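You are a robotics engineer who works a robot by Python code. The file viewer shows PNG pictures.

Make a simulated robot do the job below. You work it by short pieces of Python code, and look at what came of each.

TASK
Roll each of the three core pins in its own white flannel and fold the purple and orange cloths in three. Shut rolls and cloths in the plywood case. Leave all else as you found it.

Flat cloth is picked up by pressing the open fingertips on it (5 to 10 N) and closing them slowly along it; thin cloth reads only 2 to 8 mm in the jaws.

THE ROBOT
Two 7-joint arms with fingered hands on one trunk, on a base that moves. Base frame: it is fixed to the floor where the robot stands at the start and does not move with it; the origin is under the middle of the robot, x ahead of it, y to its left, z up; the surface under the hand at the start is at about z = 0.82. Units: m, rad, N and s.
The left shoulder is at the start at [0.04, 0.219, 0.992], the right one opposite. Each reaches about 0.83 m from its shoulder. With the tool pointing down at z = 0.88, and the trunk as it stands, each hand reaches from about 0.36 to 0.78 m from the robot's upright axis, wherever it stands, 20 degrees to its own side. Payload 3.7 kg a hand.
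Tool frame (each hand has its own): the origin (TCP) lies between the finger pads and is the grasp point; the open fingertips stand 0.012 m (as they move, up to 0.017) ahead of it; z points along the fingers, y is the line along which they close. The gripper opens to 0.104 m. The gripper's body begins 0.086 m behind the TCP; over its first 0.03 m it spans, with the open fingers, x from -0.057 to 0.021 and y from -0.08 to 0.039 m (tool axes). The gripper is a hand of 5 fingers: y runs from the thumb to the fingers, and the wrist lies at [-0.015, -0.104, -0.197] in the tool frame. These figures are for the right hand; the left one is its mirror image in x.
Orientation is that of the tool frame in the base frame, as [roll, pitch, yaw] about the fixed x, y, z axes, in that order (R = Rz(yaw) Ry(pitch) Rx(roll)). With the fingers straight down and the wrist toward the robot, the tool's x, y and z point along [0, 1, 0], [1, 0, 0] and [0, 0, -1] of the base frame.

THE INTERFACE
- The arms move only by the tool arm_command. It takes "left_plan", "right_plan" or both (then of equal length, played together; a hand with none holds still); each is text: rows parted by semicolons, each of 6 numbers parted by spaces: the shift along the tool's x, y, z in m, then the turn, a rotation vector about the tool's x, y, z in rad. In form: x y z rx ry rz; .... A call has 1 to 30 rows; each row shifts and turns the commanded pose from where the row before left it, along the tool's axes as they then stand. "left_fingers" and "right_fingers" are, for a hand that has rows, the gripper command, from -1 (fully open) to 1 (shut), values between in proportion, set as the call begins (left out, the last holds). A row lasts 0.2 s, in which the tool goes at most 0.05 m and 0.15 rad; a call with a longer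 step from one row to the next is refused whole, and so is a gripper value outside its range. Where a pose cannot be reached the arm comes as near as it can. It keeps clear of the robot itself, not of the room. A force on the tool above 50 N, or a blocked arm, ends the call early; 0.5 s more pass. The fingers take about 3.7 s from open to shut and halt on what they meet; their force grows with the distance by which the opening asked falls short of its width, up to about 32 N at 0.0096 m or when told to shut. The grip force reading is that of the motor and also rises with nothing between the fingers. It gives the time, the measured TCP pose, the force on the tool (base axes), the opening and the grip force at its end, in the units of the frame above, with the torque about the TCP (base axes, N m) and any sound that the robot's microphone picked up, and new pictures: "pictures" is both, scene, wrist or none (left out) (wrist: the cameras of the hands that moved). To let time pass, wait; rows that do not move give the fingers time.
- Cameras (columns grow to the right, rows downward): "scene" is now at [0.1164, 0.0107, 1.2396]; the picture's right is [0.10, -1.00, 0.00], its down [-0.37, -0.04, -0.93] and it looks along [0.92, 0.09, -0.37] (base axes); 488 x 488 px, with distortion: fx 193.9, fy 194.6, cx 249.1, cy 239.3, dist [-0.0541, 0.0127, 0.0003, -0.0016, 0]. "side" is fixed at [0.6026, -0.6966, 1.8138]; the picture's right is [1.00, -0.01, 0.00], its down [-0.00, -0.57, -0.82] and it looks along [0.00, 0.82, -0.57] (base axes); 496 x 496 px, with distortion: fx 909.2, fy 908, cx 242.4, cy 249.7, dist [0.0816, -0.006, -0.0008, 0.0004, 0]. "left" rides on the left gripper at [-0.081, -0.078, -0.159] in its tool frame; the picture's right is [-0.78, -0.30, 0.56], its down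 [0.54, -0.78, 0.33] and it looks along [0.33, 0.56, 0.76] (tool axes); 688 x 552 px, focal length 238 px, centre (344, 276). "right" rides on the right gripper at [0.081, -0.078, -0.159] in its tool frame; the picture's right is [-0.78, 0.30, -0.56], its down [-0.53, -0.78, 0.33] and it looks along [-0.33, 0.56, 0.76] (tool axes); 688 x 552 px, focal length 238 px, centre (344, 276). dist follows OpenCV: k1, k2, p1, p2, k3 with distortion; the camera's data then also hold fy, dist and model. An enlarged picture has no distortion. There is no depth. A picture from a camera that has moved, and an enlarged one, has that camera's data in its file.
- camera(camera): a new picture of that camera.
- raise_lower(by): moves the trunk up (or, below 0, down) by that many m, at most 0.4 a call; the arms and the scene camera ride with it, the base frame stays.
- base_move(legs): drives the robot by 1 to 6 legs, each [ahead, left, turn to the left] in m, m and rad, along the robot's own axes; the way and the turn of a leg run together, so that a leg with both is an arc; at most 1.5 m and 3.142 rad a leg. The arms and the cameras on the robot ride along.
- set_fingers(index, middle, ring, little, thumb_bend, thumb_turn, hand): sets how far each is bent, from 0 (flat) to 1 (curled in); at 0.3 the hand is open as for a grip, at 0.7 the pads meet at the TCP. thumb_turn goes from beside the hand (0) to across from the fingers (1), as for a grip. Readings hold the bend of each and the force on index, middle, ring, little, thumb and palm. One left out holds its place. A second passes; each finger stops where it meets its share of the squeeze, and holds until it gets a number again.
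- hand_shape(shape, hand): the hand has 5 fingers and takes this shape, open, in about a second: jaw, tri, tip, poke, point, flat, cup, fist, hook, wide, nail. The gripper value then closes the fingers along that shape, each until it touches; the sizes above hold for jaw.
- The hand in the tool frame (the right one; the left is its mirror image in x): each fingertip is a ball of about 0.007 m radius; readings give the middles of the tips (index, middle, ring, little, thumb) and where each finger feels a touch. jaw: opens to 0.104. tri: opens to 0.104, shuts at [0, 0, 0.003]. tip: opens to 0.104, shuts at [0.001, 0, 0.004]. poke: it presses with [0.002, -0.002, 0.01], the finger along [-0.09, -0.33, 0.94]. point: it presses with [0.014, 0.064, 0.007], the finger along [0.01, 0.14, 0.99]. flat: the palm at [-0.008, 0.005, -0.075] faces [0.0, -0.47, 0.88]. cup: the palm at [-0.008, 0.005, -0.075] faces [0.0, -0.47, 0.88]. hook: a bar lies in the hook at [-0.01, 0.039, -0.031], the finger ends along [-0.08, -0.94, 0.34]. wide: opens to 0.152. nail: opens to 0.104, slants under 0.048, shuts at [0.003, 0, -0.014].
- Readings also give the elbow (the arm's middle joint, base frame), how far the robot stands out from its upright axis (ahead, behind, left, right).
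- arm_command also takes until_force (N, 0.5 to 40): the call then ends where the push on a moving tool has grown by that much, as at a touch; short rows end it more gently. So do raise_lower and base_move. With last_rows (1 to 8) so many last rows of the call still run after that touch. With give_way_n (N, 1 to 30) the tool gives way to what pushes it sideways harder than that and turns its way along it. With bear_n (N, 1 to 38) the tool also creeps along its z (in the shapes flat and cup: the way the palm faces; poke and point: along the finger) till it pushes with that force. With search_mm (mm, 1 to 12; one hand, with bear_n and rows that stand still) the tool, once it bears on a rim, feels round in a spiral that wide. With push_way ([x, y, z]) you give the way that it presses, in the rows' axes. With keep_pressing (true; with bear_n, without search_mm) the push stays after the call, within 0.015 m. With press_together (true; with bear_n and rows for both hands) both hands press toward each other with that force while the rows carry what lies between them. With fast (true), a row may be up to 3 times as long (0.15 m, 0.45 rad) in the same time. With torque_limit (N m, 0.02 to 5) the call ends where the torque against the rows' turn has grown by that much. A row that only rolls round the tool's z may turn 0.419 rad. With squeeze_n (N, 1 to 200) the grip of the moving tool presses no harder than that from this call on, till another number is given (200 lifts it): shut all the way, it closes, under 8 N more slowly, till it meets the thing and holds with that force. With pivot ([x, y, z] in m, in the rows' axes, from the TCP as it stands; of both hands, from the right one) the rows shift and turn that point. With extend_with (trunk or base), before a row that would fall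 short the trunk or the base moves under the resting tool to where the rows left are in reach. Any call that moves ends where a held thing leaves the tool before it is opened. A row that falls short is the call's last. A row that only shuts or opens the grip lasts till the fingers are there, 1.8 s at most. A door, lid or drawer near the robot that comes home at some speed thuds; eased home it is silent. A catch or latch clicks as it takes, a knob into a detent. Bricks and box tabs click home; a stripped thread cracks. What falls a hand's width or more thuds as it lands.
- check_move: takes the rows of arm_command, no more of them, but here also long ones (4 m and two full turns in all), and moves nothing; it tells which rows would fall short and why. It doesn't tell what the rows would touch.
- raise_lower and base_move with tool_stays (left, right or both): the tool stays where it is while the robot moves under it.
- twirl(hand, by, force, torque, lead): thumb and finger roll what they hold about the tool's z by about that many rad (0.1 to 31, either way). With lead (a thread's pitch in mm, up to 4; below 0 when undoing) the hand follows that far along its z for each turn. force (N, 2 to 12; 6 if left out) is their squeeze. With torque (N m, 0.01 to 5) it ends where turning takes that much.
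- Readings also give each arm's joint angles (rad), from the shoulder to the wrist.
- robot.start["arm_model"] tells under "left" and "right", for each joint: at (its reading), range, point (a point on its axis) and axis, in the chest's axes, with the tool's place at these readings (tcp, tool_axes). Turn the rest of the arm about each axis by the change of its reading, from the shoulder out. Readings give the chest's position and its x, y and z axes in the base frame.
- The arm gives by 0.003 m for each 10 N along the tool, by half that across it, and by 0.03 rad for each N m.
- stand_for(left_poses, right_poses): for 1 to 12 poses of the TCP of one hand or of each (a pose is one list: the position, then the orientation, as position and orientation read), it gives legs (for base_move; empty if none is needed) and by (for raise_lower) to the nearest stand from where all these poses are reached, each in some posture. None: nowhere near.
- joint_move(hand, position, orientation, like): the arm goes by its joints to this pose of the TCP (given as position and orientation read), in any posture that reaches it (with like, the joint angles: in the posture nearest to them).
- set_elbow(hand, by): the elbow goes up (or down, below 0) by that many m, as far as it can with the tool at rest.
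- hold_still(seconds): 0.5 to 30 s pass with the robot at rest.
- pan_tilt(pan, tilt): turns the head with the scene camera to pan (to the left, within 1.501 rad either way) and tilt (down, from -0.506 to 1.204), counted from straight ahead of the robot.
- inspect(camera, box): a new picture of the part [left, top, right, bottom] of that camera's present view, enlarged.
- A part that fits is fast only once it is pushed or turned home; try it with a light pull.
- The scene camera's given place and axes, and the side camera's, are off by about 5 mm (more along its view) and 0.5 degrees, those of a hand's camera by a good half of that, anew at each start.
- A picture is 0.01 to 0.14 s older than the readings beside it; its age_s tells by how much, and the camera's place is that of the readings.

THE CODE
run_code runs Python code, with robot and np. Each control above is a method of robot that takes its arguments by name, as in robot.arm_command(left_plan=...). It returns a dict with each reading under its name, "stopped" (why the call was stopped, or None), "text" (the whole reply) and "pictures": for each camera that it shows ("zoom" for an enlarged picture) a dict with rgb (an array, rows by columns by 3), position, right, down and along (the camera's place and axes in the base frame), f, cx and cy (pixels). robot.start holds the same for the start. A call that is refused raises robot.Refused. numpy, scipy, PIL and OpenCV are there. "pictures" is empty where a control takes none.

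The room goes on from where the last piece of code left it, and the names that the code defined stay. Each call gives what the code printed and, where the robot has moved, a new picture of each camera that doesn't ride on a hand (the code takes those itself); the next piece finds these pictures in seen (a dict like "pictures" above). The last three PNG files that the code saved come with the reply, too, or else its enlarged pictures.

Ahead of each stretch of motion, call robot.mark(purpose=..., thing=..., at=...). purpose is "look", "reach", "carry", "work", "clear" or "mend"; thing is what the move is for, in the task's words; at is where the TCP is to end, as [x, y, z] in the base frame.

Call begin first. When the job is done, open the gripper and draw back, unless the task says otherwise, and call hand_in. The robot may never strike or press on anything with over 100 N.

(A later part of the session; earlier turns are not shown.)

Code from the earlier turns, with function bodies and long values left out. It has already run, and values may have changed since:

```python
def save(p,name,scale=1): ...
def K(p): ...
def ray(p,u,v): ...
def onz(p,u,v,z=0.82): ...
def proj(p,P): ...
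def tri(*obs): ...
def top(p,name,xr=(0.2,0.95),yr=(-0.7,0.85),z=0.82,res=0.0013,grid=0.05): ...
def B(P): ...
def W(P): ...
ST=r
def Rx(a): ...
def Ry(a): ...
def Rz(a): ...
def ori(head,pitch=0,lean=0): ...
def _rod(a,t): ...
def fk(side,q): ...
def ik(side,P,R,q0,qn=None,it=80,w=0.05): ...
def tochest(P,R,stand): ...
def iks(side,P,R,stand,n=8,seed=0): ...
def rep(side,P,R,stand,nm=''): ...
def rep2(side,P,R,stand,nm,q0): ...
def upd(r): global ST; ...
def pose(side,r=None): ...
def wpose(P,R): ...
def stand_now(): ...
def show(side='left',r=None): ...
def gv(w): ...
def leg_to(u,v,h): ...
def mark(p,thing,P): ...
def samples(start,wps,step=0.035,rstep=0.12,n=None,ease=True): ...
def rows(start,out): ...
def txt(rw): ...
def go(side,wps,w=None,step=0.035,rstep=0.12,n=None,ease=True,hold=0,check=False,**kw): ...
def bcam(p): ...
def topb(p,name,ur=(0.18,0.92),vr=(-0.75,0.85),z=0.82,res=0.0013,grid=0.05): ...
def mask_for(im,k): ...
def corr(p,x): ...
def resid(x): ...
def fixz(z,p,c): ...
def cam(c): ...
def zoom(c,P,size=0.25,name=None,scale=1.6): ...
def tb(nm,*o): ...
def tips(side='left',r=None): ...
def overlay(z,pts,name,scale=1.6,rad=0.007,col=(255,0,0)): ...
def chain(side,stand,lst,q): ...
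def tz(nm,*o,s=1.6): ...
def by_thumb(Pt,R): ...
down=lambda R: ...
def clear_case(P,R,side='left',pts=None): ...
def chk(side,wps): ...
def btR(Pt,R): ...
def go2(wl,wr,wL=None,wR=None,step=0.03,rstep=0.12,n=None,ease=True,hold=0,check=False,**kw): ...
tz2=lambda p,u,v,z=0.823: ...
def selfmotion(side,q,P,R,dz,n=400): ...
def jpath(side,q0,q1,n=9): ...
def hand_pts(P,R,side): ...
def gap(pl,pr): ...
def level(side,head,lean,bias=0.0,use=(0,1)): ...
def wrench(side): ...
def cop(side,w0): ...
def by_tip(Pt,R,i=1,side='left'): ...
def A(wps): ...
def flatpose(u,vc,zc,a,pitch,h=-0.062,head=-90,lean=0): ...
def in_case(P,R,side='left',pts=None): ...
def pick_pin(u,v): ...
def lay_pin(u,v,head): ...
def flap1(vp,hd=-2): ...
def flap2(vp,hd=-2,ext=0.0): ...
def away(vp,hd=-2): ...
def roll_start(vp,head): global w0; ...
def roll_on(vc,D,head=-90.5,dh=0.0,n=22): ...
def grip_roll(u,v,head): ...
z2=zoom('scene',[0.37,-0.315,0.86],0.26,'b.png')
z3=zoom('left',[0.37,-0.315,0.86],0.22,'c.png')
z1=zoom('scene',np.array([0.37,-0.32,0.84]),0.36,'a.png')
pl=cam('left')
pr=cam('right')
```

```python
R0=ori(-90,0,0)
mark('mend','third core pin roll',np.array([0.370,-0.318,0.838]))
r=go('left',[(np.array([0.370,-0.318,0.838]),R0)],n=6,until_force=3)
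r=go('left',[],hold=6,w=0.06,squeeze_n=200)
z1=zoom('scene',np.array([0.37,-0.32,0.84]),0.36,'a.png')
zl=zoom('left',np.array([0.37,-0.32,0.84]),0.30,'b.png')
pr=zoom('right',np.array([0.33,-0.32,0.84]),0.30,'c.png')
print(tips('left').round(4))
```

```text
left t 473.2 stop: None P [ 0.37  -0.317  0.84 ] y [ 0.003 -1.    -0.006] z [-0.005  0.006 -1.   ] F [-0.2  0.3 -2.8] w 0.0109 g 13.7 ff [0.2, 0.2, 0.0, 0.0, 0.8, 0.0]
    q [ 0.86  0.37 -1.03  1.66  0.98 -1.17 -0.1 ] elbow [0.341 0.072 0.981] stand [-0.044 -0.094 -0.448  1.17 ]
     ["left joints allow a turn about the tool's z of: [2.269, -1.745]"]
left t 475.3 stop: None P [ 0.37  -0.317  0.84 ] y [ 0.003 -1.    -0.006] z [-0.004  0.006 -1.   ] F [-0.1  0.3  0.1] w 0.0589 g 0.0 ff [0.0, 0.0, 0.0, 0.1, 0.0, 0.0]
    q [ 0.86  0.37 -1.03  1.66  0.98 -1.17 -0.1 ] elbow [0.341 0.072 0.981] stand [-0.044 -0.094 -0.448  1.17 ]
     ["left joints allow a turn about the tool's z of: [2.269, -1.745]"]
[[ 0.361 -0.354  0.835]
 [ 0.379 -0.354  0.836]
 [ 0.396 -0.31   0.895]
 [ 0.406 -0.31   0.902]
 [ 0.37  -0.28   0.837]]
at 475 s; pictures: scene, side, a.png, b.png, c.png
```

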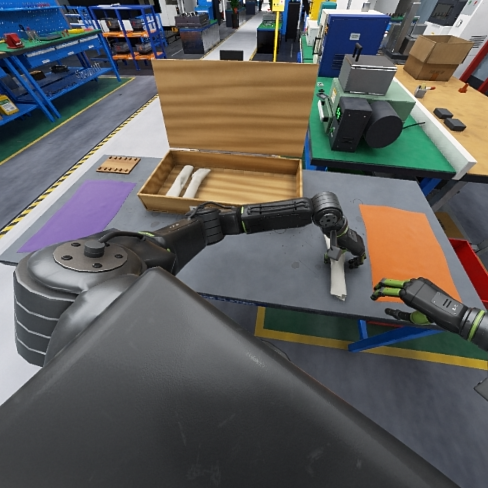

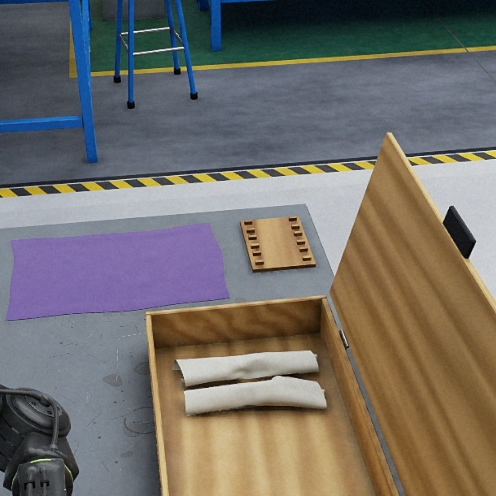

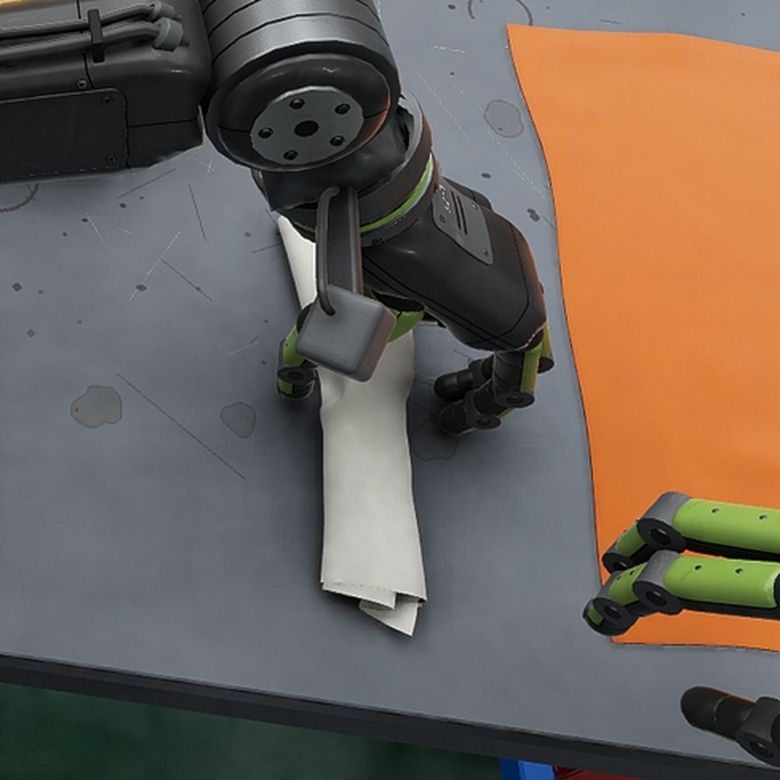

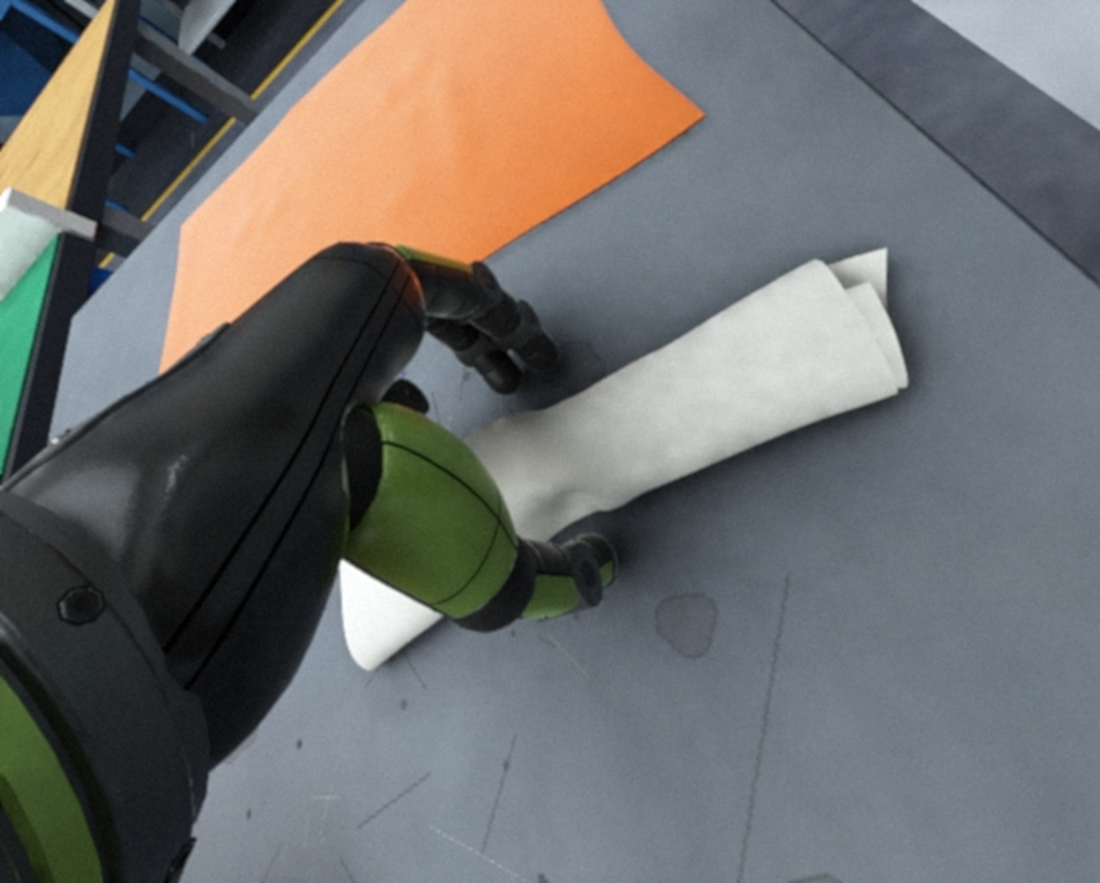

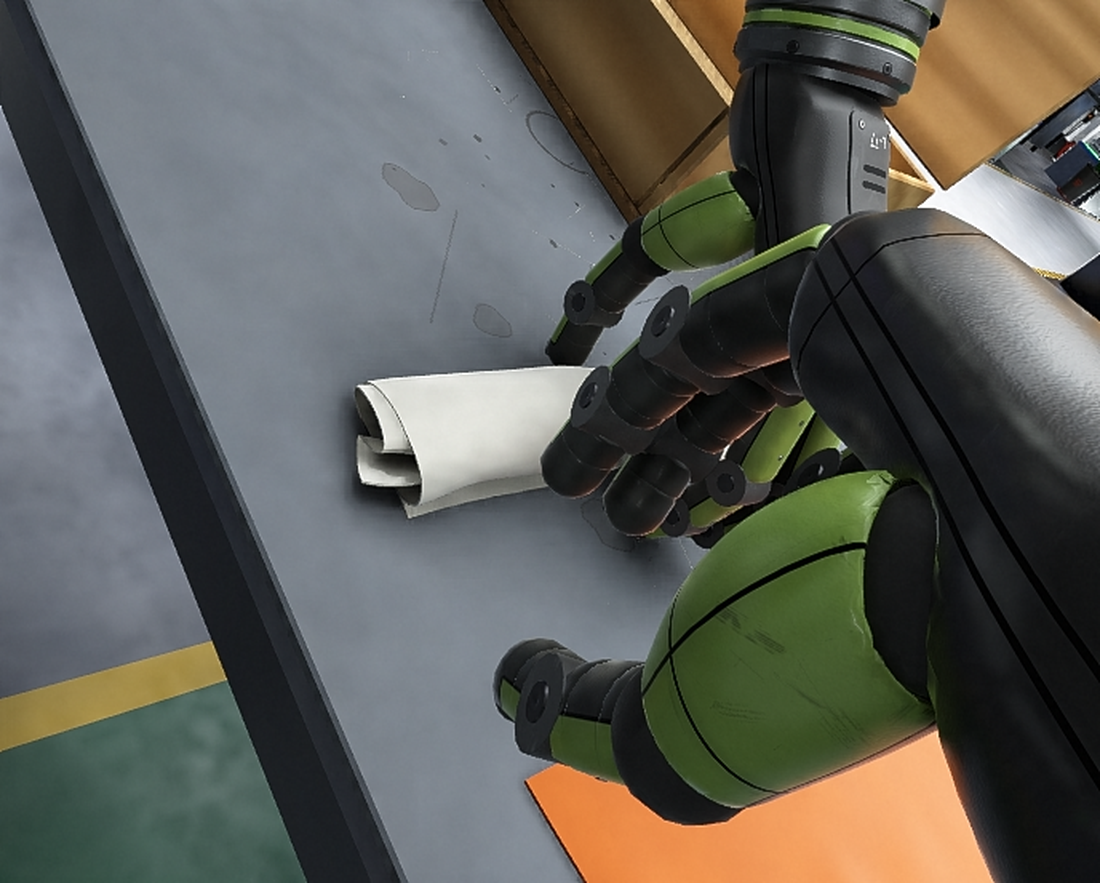

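```python
for nm,p,pts in [('scene',z1,[(322,585),(427,600),(320,420),(408,420),(277,217),(310,305)]),('left',zl,[(820,260),(905,385),(370,670),(625,505),(550,408),(470,432)])]:
    for z in (0.836,0.845):
        print(nm,z,[B(onz(p,x/1.6,y/1.6,z)).round(3)[:2].tolist() for x,y in pts])
topb(z1,'a.png',(0.22,0.52),(-0.45,-0.2),0.84,0.0004,0.02)
topb(zl,'b.png',(0.22,0.52),(-0.45,-0.2),0.84,0.0004,0.02)
```

```text
scene 0.836 [[0.268, -0.284], [0.268, -0.329], [0.351, -0.291], [0.357, -0.332], [0.472, -0.279], [0.417, -0.291]]
scene 0.845 [[0.264, -0.281], [0.264, -0.325], [0.346, -0.287], [0.352, -0.328], [0.465, -0.276], [0.411, -0.288]]
left 0.836 [[0.27, -0.329], [0.272, -0.286], [0.472, -0.28], [0.355, -0.291], [0.368, -0.334], [0.403, -0.343]]
left 0.845 [[0.271, -0.325], [0.273, -0.284], [0.462, -0.278], [0.352, -0.289], [0.364, -0.329], [0.397, -0.338]]
at 475 s; pictures: a.png, b.png
```

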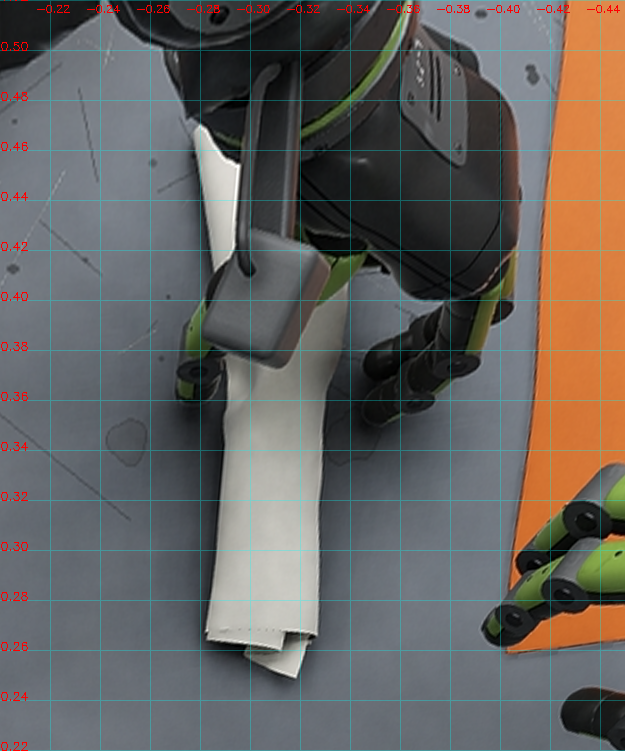

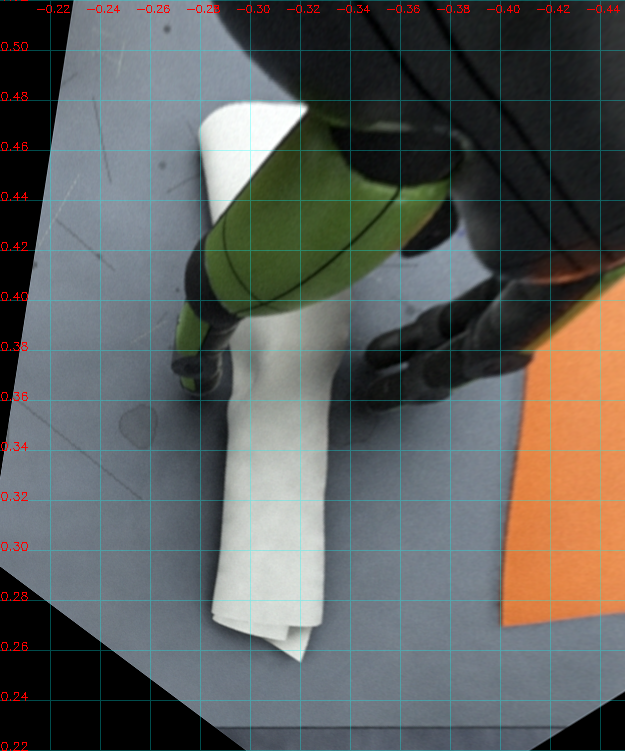

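```python
w0=wrench('left');print(w0)
mark('mend','third core pin roll',np.array([0.360,-0.314,0.836]))
r=go('left',[(np.array([0.360,-0.314,0.8395]),R0),(np.array([0.360,-0.314,0.832]),R0)],n=4,until_force=2.5)
r=go('left',[],hold=10,w=0.0,squeeze_n=14,bear_n=3)
print(tips('left').round(4))
P,R=pose('left')
mark('carry','third core pin roll',P+[0,0,0.02])
r=go('left',[(P+[0,0,0.02],R0)],n=4,ease=False,hold=3)
print(tips('left').round(4), wrench('left'), cop('left',w0))
z1=zoom('scene',np.array([0.37,-0.32,0.84]),0.36,'a.png')
zl=zoom('left',np.array([0.37,-0.32,0.84]),0.30,'b.png')
pr=zoom('right',np.array([0.33,-0.32,0.84]),0.30,'c.png')
```

```text
(array([-0.056,  0.311,  0.1  ]), array([-0.042, -0.014,  0.02 ]))
left t 476.9 stop: stopped in row 4 (left hand): the force on the tool changed by as much as was asked; the commanded pose now lies on the row's line, as far along as the tool got P [ 0.36  -0.315  0.836] y [-0.005 -1.     0.007] z [-0.002 -0.007 -1.   ] F [-0.7  0.3  0.9] w 0.0589 g 0.0 ff [0.0, 0.9, 0.1, 0.0, 0.0, 0.0]
    q [ 0.83  0.38 -1.04  1.7   0.96 -1.16 -0.09] elbow [0.337 0.078 0.976] stand [-0.044 -0.094 -0.448  1.17 ]
     ["left joints allow a turn about the tool's z of: [2.793, -1.745]", "stopped in row 4 (left hand): the force on the tool changed by as much as was asked; the commanded pose now lies on the row's line, as far along as the tool got"]
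left t 481.7 stop: None P [ 0.361 -0.314  0.837] y [-0.004 -1.     0.007] z [-0.    -0.007 -1.   ] F [0.5 0.7 3. ] w 0.0061 g 14.0 ff [0.3, 4.4, 0.1, 0.1, 1.6, 0.1]
    q [ 0.83  0.38 -1.04  1.7   0.96 -1.16 -0.09] elbow [0.338 0.078 0.976] stand [-0.044 -0.094 -0.448  1.17 ]
     ["left joints allow a turn about the tool's z of: [2.793, -1.745]"]
[[ 0.35  -0.318  0.831]
 [ 0.366 -0.32   0.833]
 [ 0.386 -0.309  0.902]
 [ 0.398 -0.308  0.907]
 [ 0.363 -0.284  0.833]]
left t 483.5 stop: None P [ 0.36  -0.314  0.856] y [ 0.003 -1.    -0.002] z [-0.005  0.002 -1.   ] F [-0.3 -0.1 -4.6] w 0.0058 g 13.8 ff [0.1, 0.0, 0.1, 0.0, 0.8, 0.1]
    q [ 0.86  0.38 -1.02  1.73  0.98 -1.21 -0.05] elbow [0.342 0.075 0.984] stand [-0.044 -0.094 -0.448  1.17 ]
     ["left joints allow a turn about the tool's z of: [2.793, -1.571]"]
[[ 0.349 -0.318  0.851]
 [ 0.372 -0.321  0.849]
 [ 0.385 -0.31   0.922]
 [ 0.397 -0.308  0.926]
 [ 0.363 -0.285  0.852]] (array([-0.311, -0.056, -4.6  ]), array([-0.102, -0.005,  0.03 ])) ('F', array([-0.3, -0.4, -4.7]), 'cop(tool x,y)', array([ 0.001, -0.012]))
at 488 s; pictures: scene, side, a.png, b.png, c.png
```

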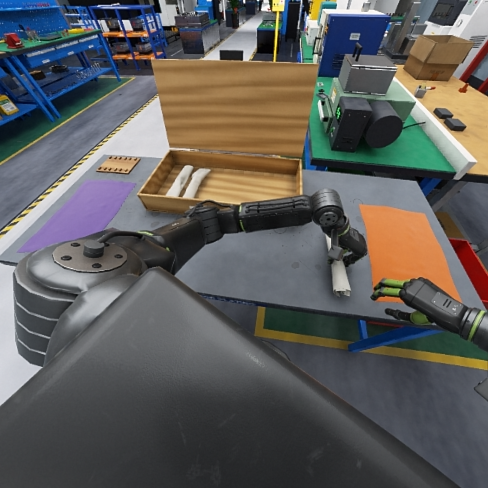

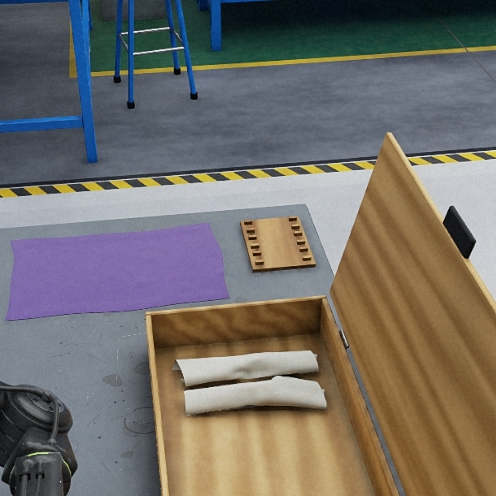

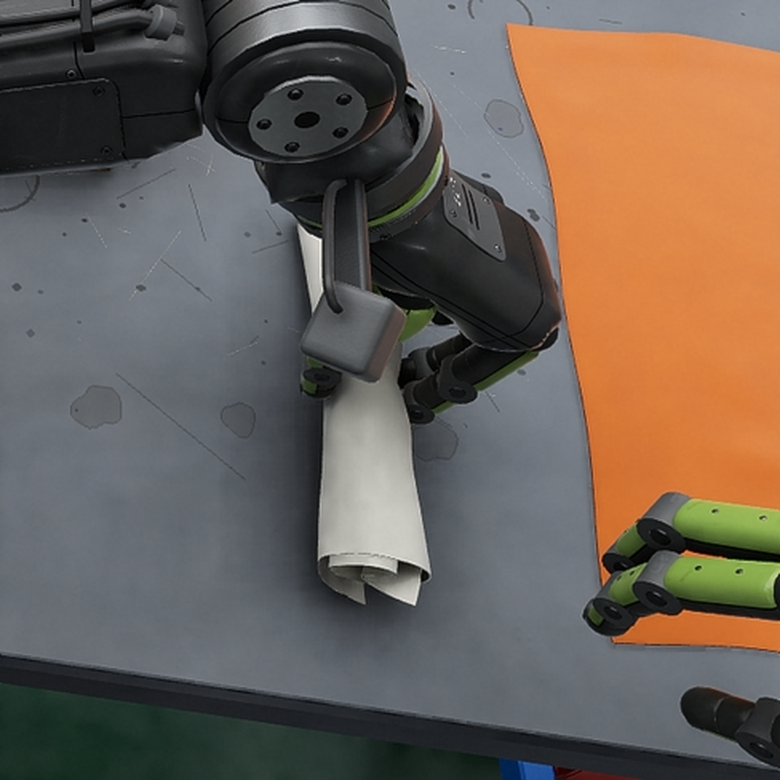

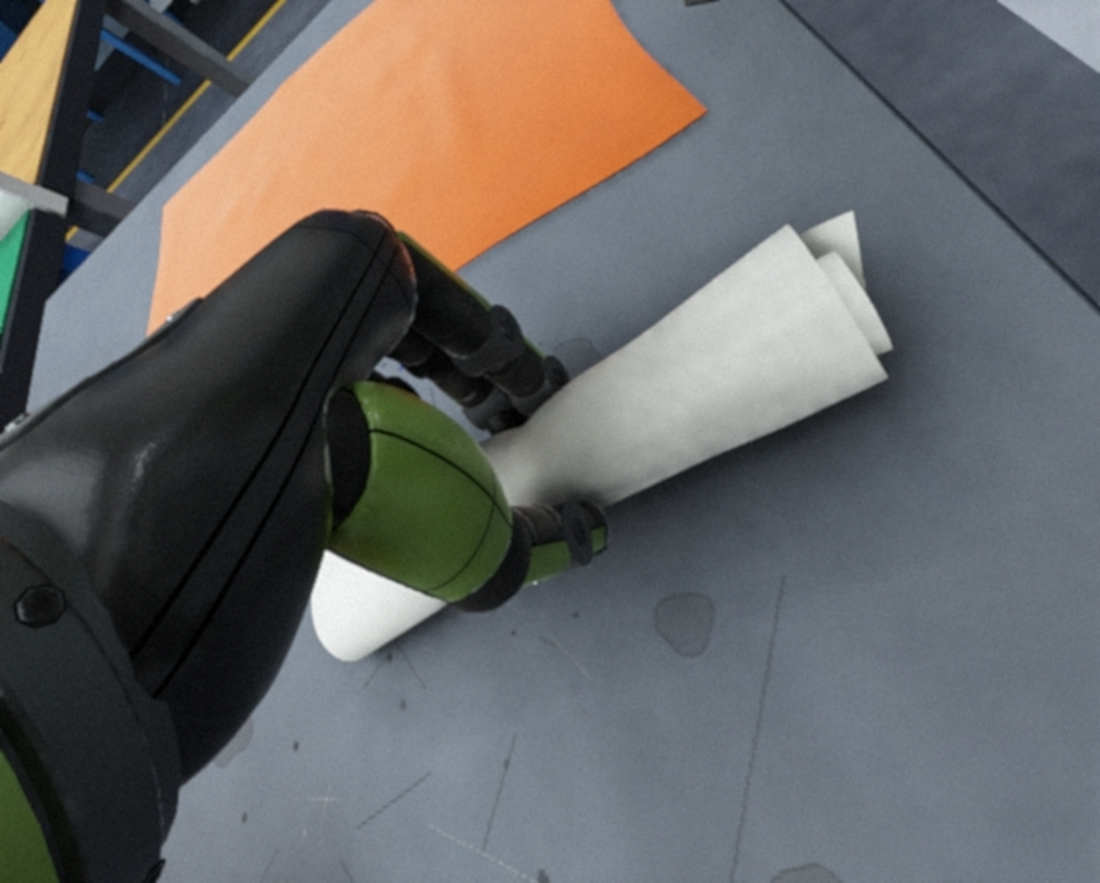

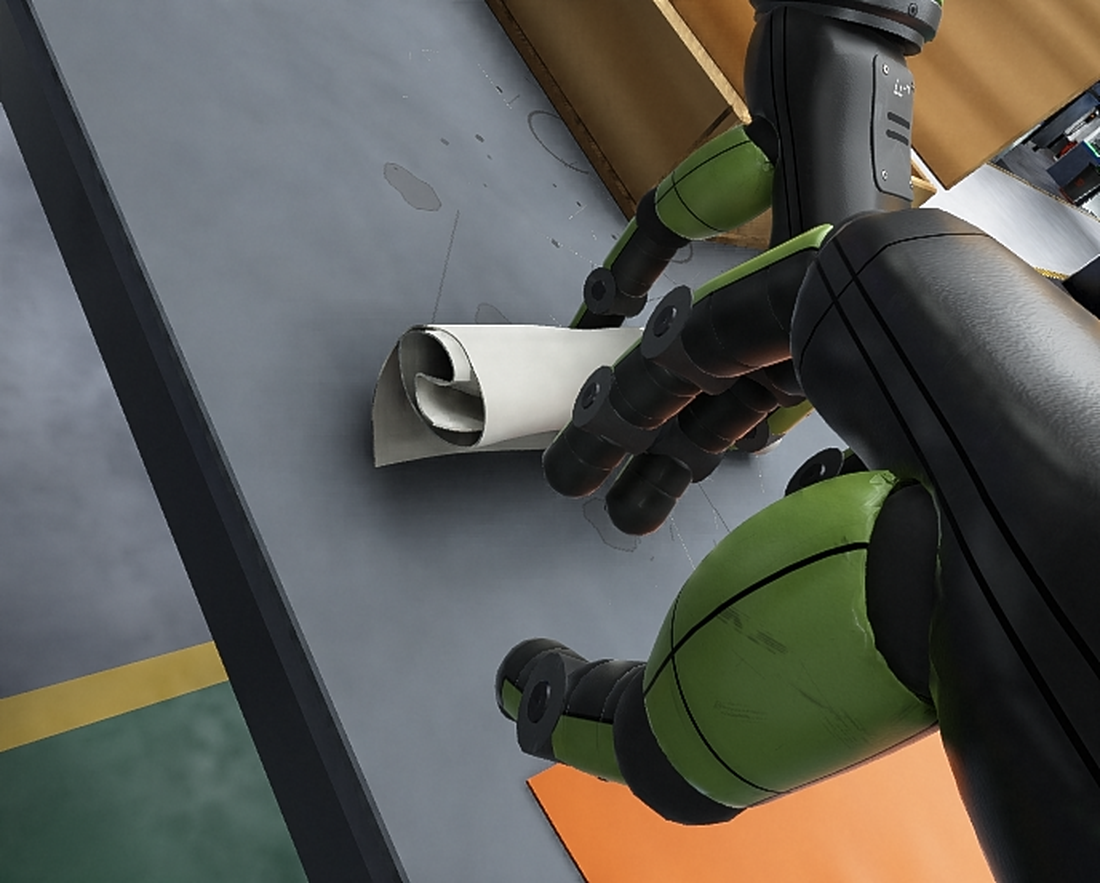

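```python
q0=np.array(ST['left_joints']) if 'left_joints' in ST else None
print([k for k in ST.keys()])
for stand in [(0.06,0.40,-0.59,1.17),(0.06,0.35,-0.5,1.17),(0.06,0.30,-0.448,1.17),(0.06,0.42,-0.448,1.17)]:
    print(stand)
    q=np.array([0.86,0.38,-1.02,1.73,0.98,-1.21,-0.05])
    for nm,P,R in [('over',[0.65,0.125,0.96],ori(-90,12)),('low',[0.65,0.125,0.875],ori(-90,4)),('down',[0.65,0.16,0.85],ori(-90,2))]:
        q=rep2('left',np.array(P),R,stand,nm,q)
ps=zoom('side',np.array([0.65,0.2,0.85]),0.4,'a.png')
topb(ps,'b.png',(0.48,0.82),(0.05,0.4),0.85,0.0005,0.02)
```

```text
['stopped', 'text', 't', 'left_position', 'left_orientation', 'left_ft_force', 'left_mean force', 'left_moment', 'left_grip_width', 'left_grasp_force', 'left_shape', 'left_bend', 'left_finger forces', 'left_fingertips', 'left_touch', 'left_joint angles', 'left_elbow', 'right_position', 'right_orientation', 'right_ft_force', 'right_mean force', 'right_moment', 'right_grip_width', 'right_grasp_force', 'right_shape', 'right_bend', 'right_finger forces', 'right_fingertips', 'right_joint angles', 'right_elbow', "left joints allow a turn about the tool's z of", 'trunk travel left (down, up)', 'robot x, y, heading', 'stands out', 'chest position', 'chest axes', 'head pan, tilt', 'pictures']
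(0.06, 0.4, -0.59, 1.17)
  over         [ 1.42  0.21 -1.1   0.72  1.37 -1.36 -0.55] err 0.000 elbow [0.5  0.43 1.13]
  low          [ 1.21  0.29 -1.04  0.83  1.35 -1.14 -0.61] err 0.000 elbow [0.5  0.46 1.07]
  down         [ 1.11  0.41 -1.03  0.99  1.37 -1.09 -0.61] err 0.000 elbow [0.5  0.5  1.05]
(0.06, 0.35, -0.5, 1.17)
  over         [ 1.41  0.23 -1.12  0.83  1.4  -1.38 -0.55] err 0.000 elbow [0.5  0.42 1.13]
  low          [ 1.2   0.3  -1.05  0.91  1.37 -1.17 -0.63] err 0.000 elbow [0.49 0.45 1.07]
  down         [ 1.1   0.42 -1.04  1.04  1.4  -1.11 -0.65] err 0.000 elbow [0.49 0.49 1.05]
(0.06, 0.3, -0.448, 1.17)
  over         [ 1.39  0.32 -1.14  0.97  1.43 -1.4  -0.54] err 0.000 elbow [0.5  0.42 1.12]
  low          [ 1.17  0.38 -1.05  1.03  1.4  -1.19 -0.64] err 0.000 elbow [0.49 0.45 1.06]
  down         [ 1.08  0.48 -1.03  1.12  1.43 -1.14 -0.69] err 0.000 elbow [0.48 0.49 1.04]
(0.06, 0.42, -0.448, 1.17)
  over         [ 1.56 -0.25 -1.08  0.05  1.4  -1.29 -0.87] err 0.022 elbow [0.42 0.38 1.18]
  low          [ 1.41 -0.23 -1.03  0.05  1.49 -1.08 -1.04] err 0.030 elbow [0.42 0.39 1.13]
  down         [ 2.95 -0.38 -1.1   0.05  1.42 -1.94 -2.98] err 1.647 elbow [0.17 0.46 1.45]
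at 491 s; pictures: a.png, b.png
```

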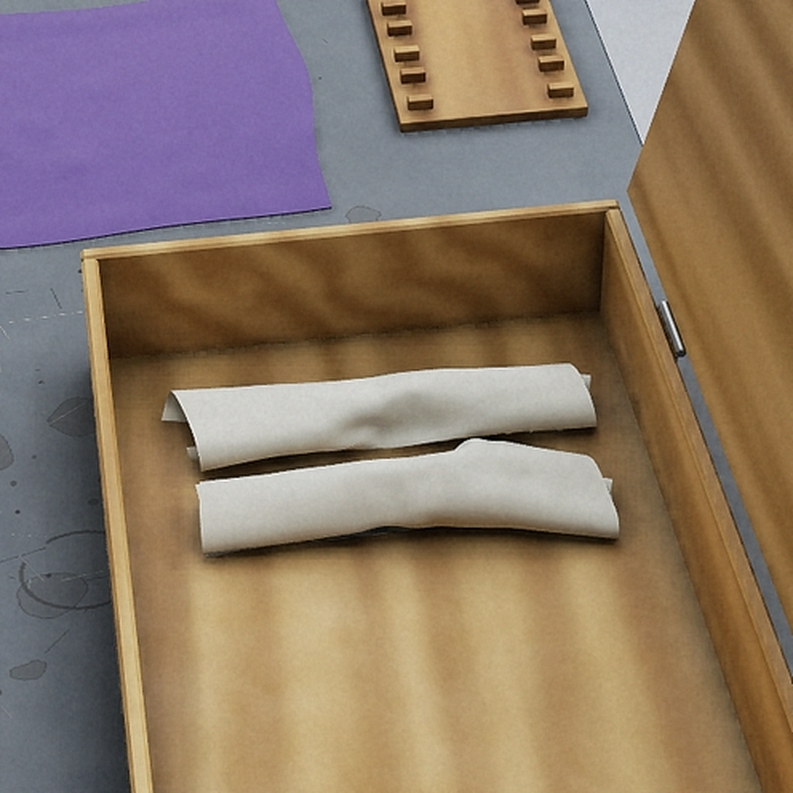

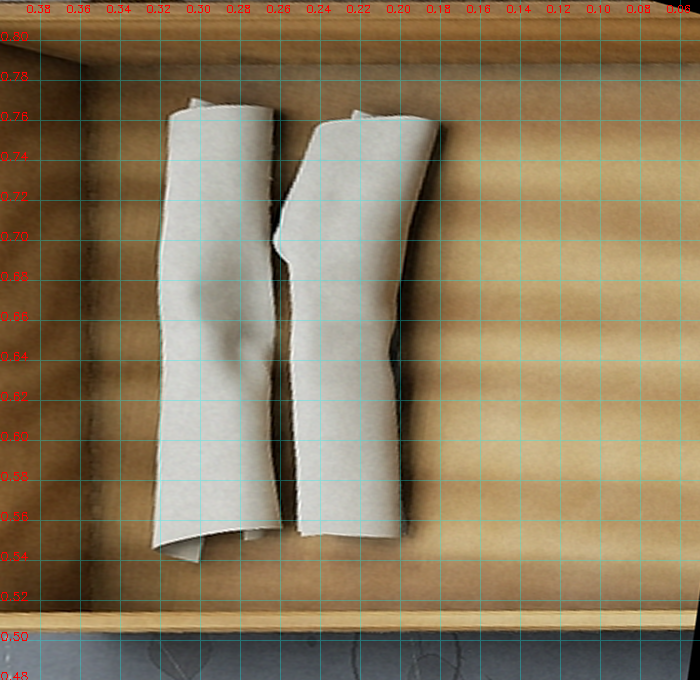

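```python
mark('carry','third core pin roll',np.array([0.648,0.145,0.85]))
r=go('left',[(np.array([0.362,-0.313,0.90]),ori(-90,6)),(np.array([0.37,-0.305,0.96]),ori(-90,12))],step=0.012)
print(tips('left').round(4), cop('left',w0))
z1=zoom('scene',np.array([0.37,-0.31,0.95]),0.36,'a.png')
zl=zoom('left',np.array([0.37,-0.31,0.95]),0.30,'b.png')
pr=zoom('right',np.array([0.33,-0.31,0.95]),0.30,'c.png')
```

```text
left t 494.4 stop: None P [ 0.37  -0.305  0.96 ] y [-0.004 -0.979 -0.204] z [ 0.005  0.204 -0.979] F [ 0.   0.  -4.6] w 0.0061 g 14.0 ff [0.3, 0.1, 0.1, 0.0, 1.3, 0.1]
    q [ 1.15  0.28 -0.99  1.66  1.14 -1.59  0.03] elbow [0.375 0.025 1.054] stand [-0.044 -0.094 -0.448  1.17 ]
     ["left joints allow a turn about the tool's z of: [1.571, -2.793]"]
[[ 0.363 -0.31   0.954]
 [ 0.383 -0.311  0.953]
 [ 0.394 -0.315  1.025]
 [ 0.406 -0.314  1.03 ]
 [ 0.369 -0.277  0.962]] ('F', array([ 0.1, -0.3, -4.7]), 'cop(tool x,y)', array([ 0.005, -0.007]))
at 495 s; pictures: scene, side, a.png, b.png, c.png
```

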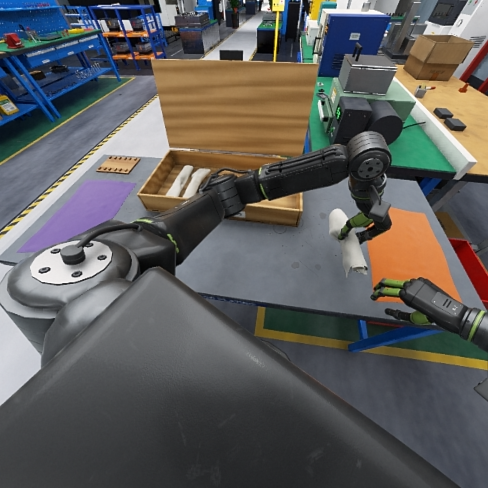

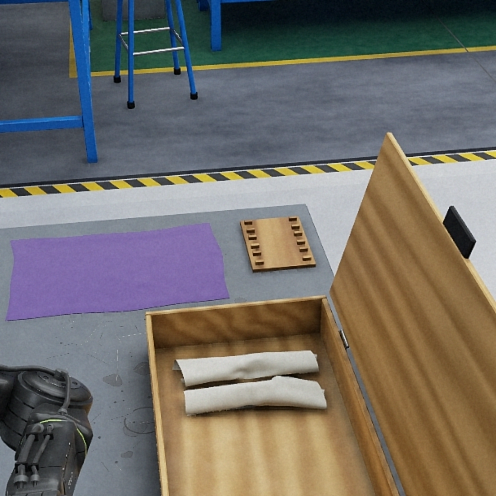

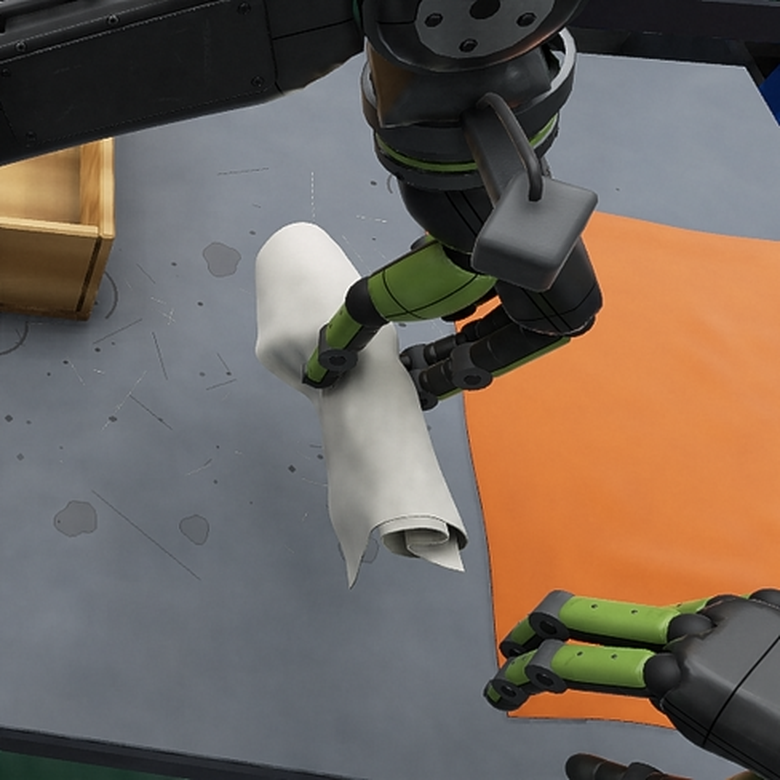

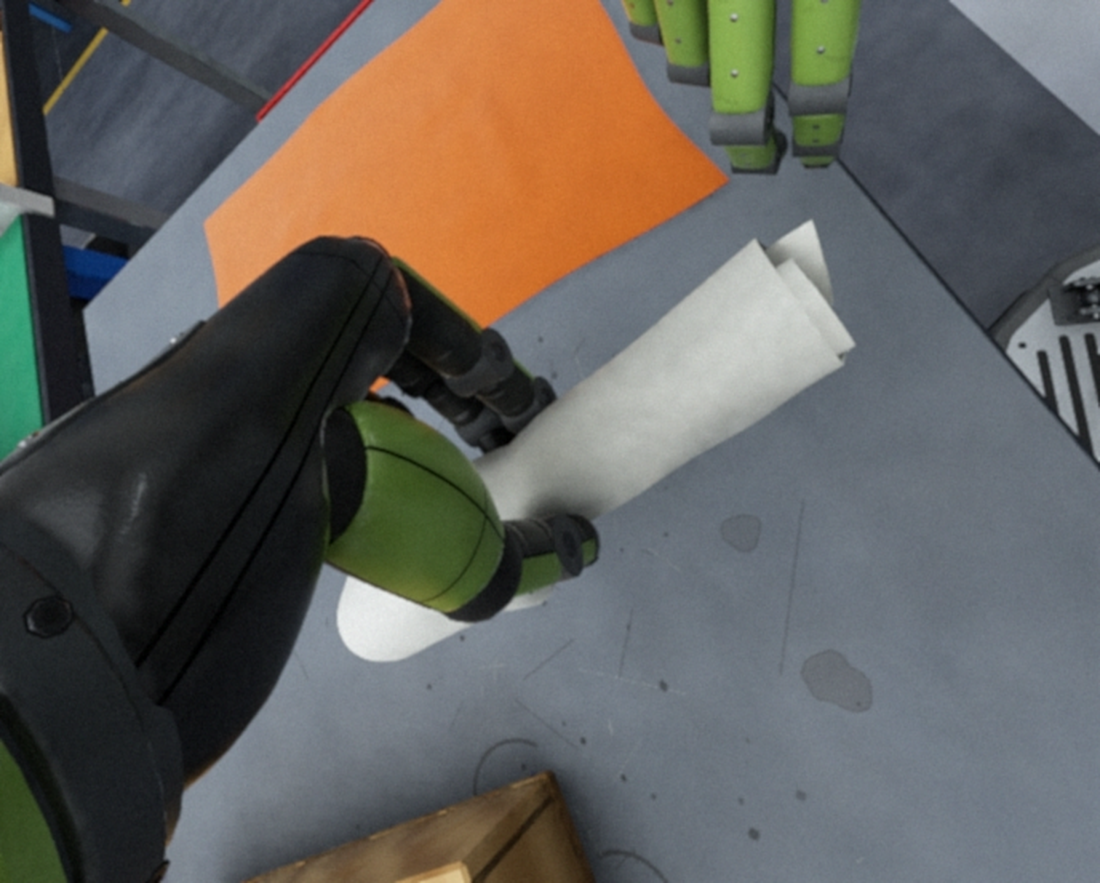

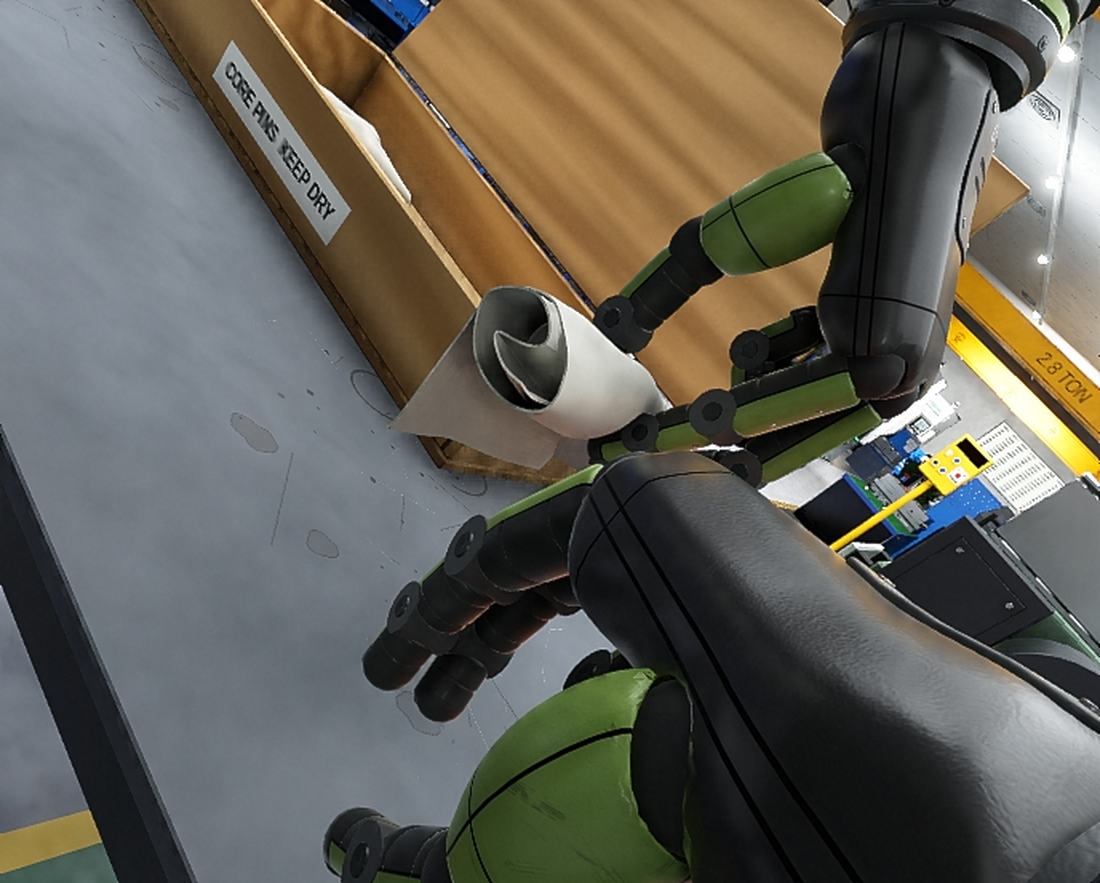

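```python
tz('tail',(z1,350,587),(pr,392,428))
tz('near top',(z1,412,515),(pr,530,288))
print(pose('left')[0])
r=upd(robot.base_move(legs=[leg_to(0.06,0.30,-0.448)]));print(r['stopped'],stand_now());show('left')
P,R=pose('left');print(tips('left').round(4), cop('left',w0))
z1=zoom('scene',P,0.36,'a.png')
zl=zoom('left',P,0.30,'b.png')
zs=zoom('side',P+[0.05,0.05,0],0.40,'c.png')
```

```text
tail [ 0.275 -0.293  0.929] [0.0013, 0.0013]
near top [ 0.281 -0.294  0.986] [0.0005, 0.0005]
[ 0.37  -0.305  0.96 ]
None (np.float64(0.05992240760077046), np.float64(0.2968569100885595), -0.45299999999999996, 1.1704)
left t 509.0 stop: None P [0.474 0.085 0.96 ] y [-0.005 -0.979 -0.206] z [ 0.005  0.206 -0.979] F [-0.1 -0.8 -4.8] w 0.0061 g 14.3 ff [0.1, 0.2, 0.1, 0.0, 0.8, 0.0]
    q [ 1.15  0.28 -0.99  1.66  1.14 -1.59  0.03] elbow [0.481 0.417 1.054] stand [ 0.06   0.297 -0.453  1.17 ]
[[0.468 0.08  0.953]
 [0.488 0.079 0.953]
 [0.499 0.075 1.025]
 [0.511 0.076 1.03 ]
 [0.475 0.113 0.961]] ('F', array([-0.1, -1.1, -4.9]), 'cop(tool x,y)', array([ 0.003, -0.005]))
at 513 s; pictures: scene, side, a.png, b.png, c.png
```

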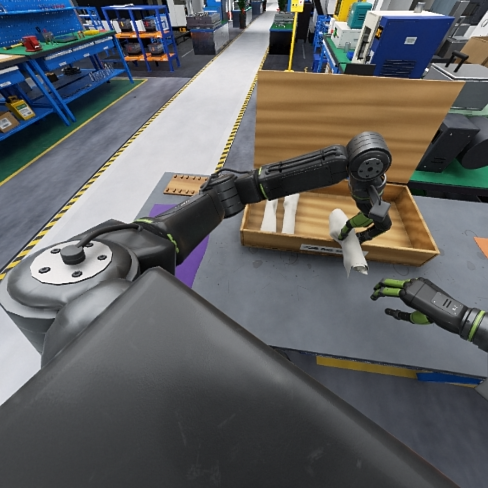

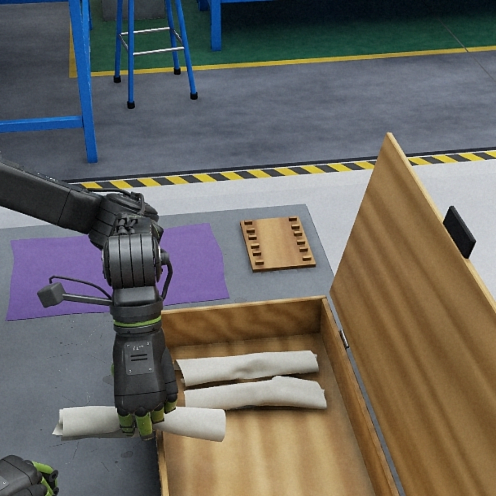

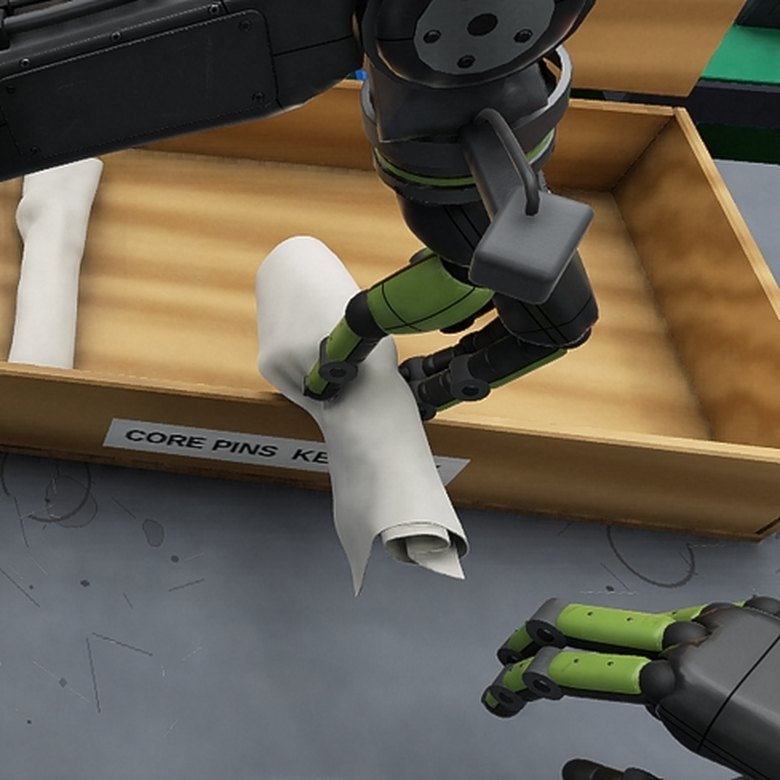

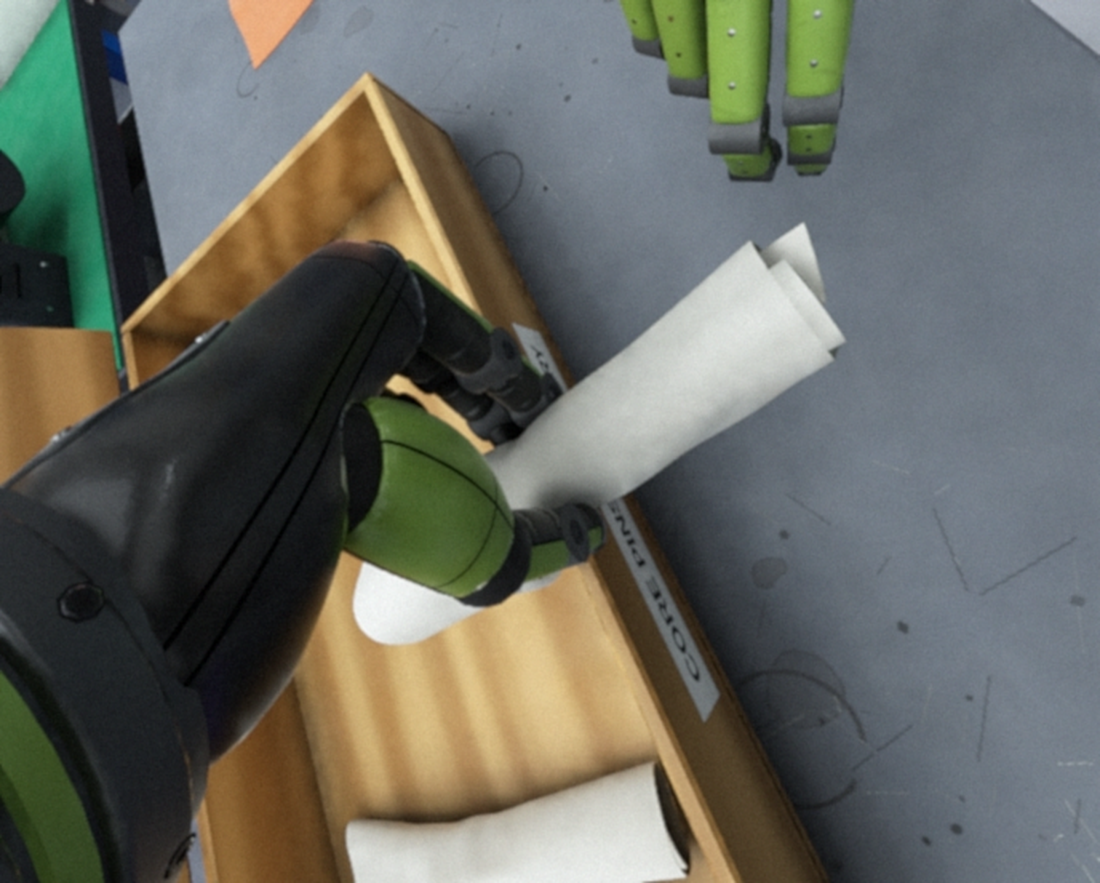

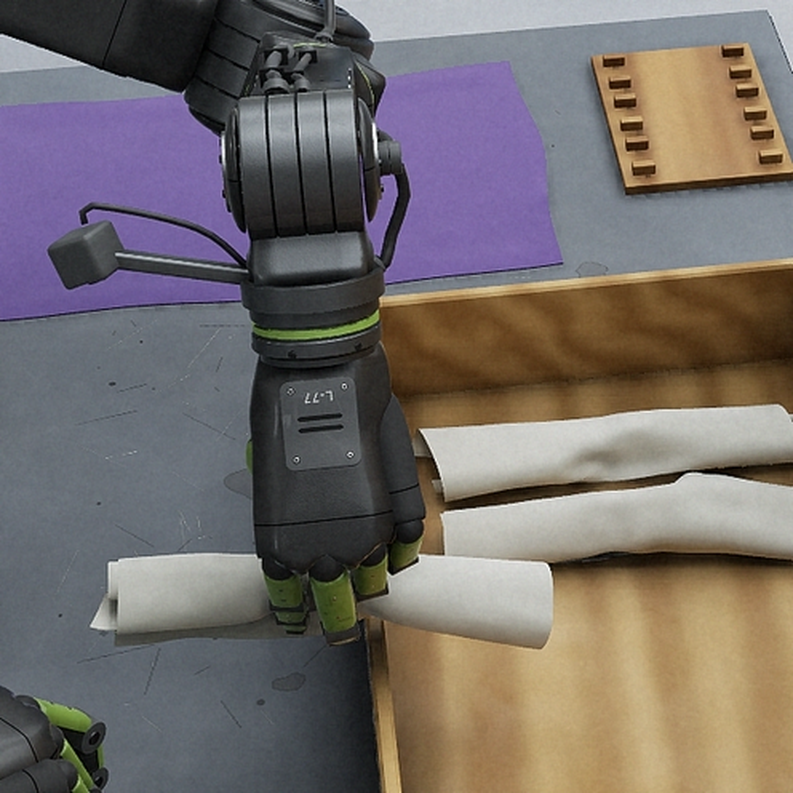

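```python
wps=A([([0.62,0.10,0.962],ori(-90,12)),([0.649,0.106,0.935],ori(-90,10)),([0.649,0.11,0.888],ori(-90,6))])
print(chk('left',wps+A([([0.649,0.145,0.85],ori(-90,2))])), in_case([0.649,0.145,0.85],ori(-90,2)))
r=go('left',wps,step=0.018)
P,R=pose('left');print(tips('left').round(4), cop('left',w0))
z1=zoom('scene',P,0.36,'a.png')
zl=zoom('left',P,0.30,'b.png')
zs=zoom('side',P+[0.0,0.05,0],0.40,'c.png')
```

```text
every row is in reach {'front': 0.104, 'back': 0.083, 'right': 0.268, 'left': 0.149, 'lid': 0.081}
left t 520.1 stop: None P [0.649 0.111 0.888] y [ 0.    -0.995 -0.101] z [ 0.002  0.101 -0.995] F [-0.3  0.3 -3.1] w 0.0063 g 14.3 ff [0.1, 0.2, 0.0, 0.0, 1.1, 0.0]
    q [ 1.13  0.3  -0.88  1.02  1.22 -1.32 -0.62] elbow [0.481 0.425 1.051] stand [ 0.06   0.297 -0.453  1.171]
     ["left joints allow a turn about the tool's z of: [0.524, -2.443]"]
[[0.642 0.106 0.883]
 [0.662 0.105 0.882]
 [0.674 0.109 0.955]
 [0.686 0.11  0.959]
 [0.648 0.14  0.887]] ('F', array([-0.2,  0. , -3.2]), 'cop(tool x,y)', array([-0.014, -0.018]))
at 524 s; pictures: scene, side, a.png, b.png, c.png
```

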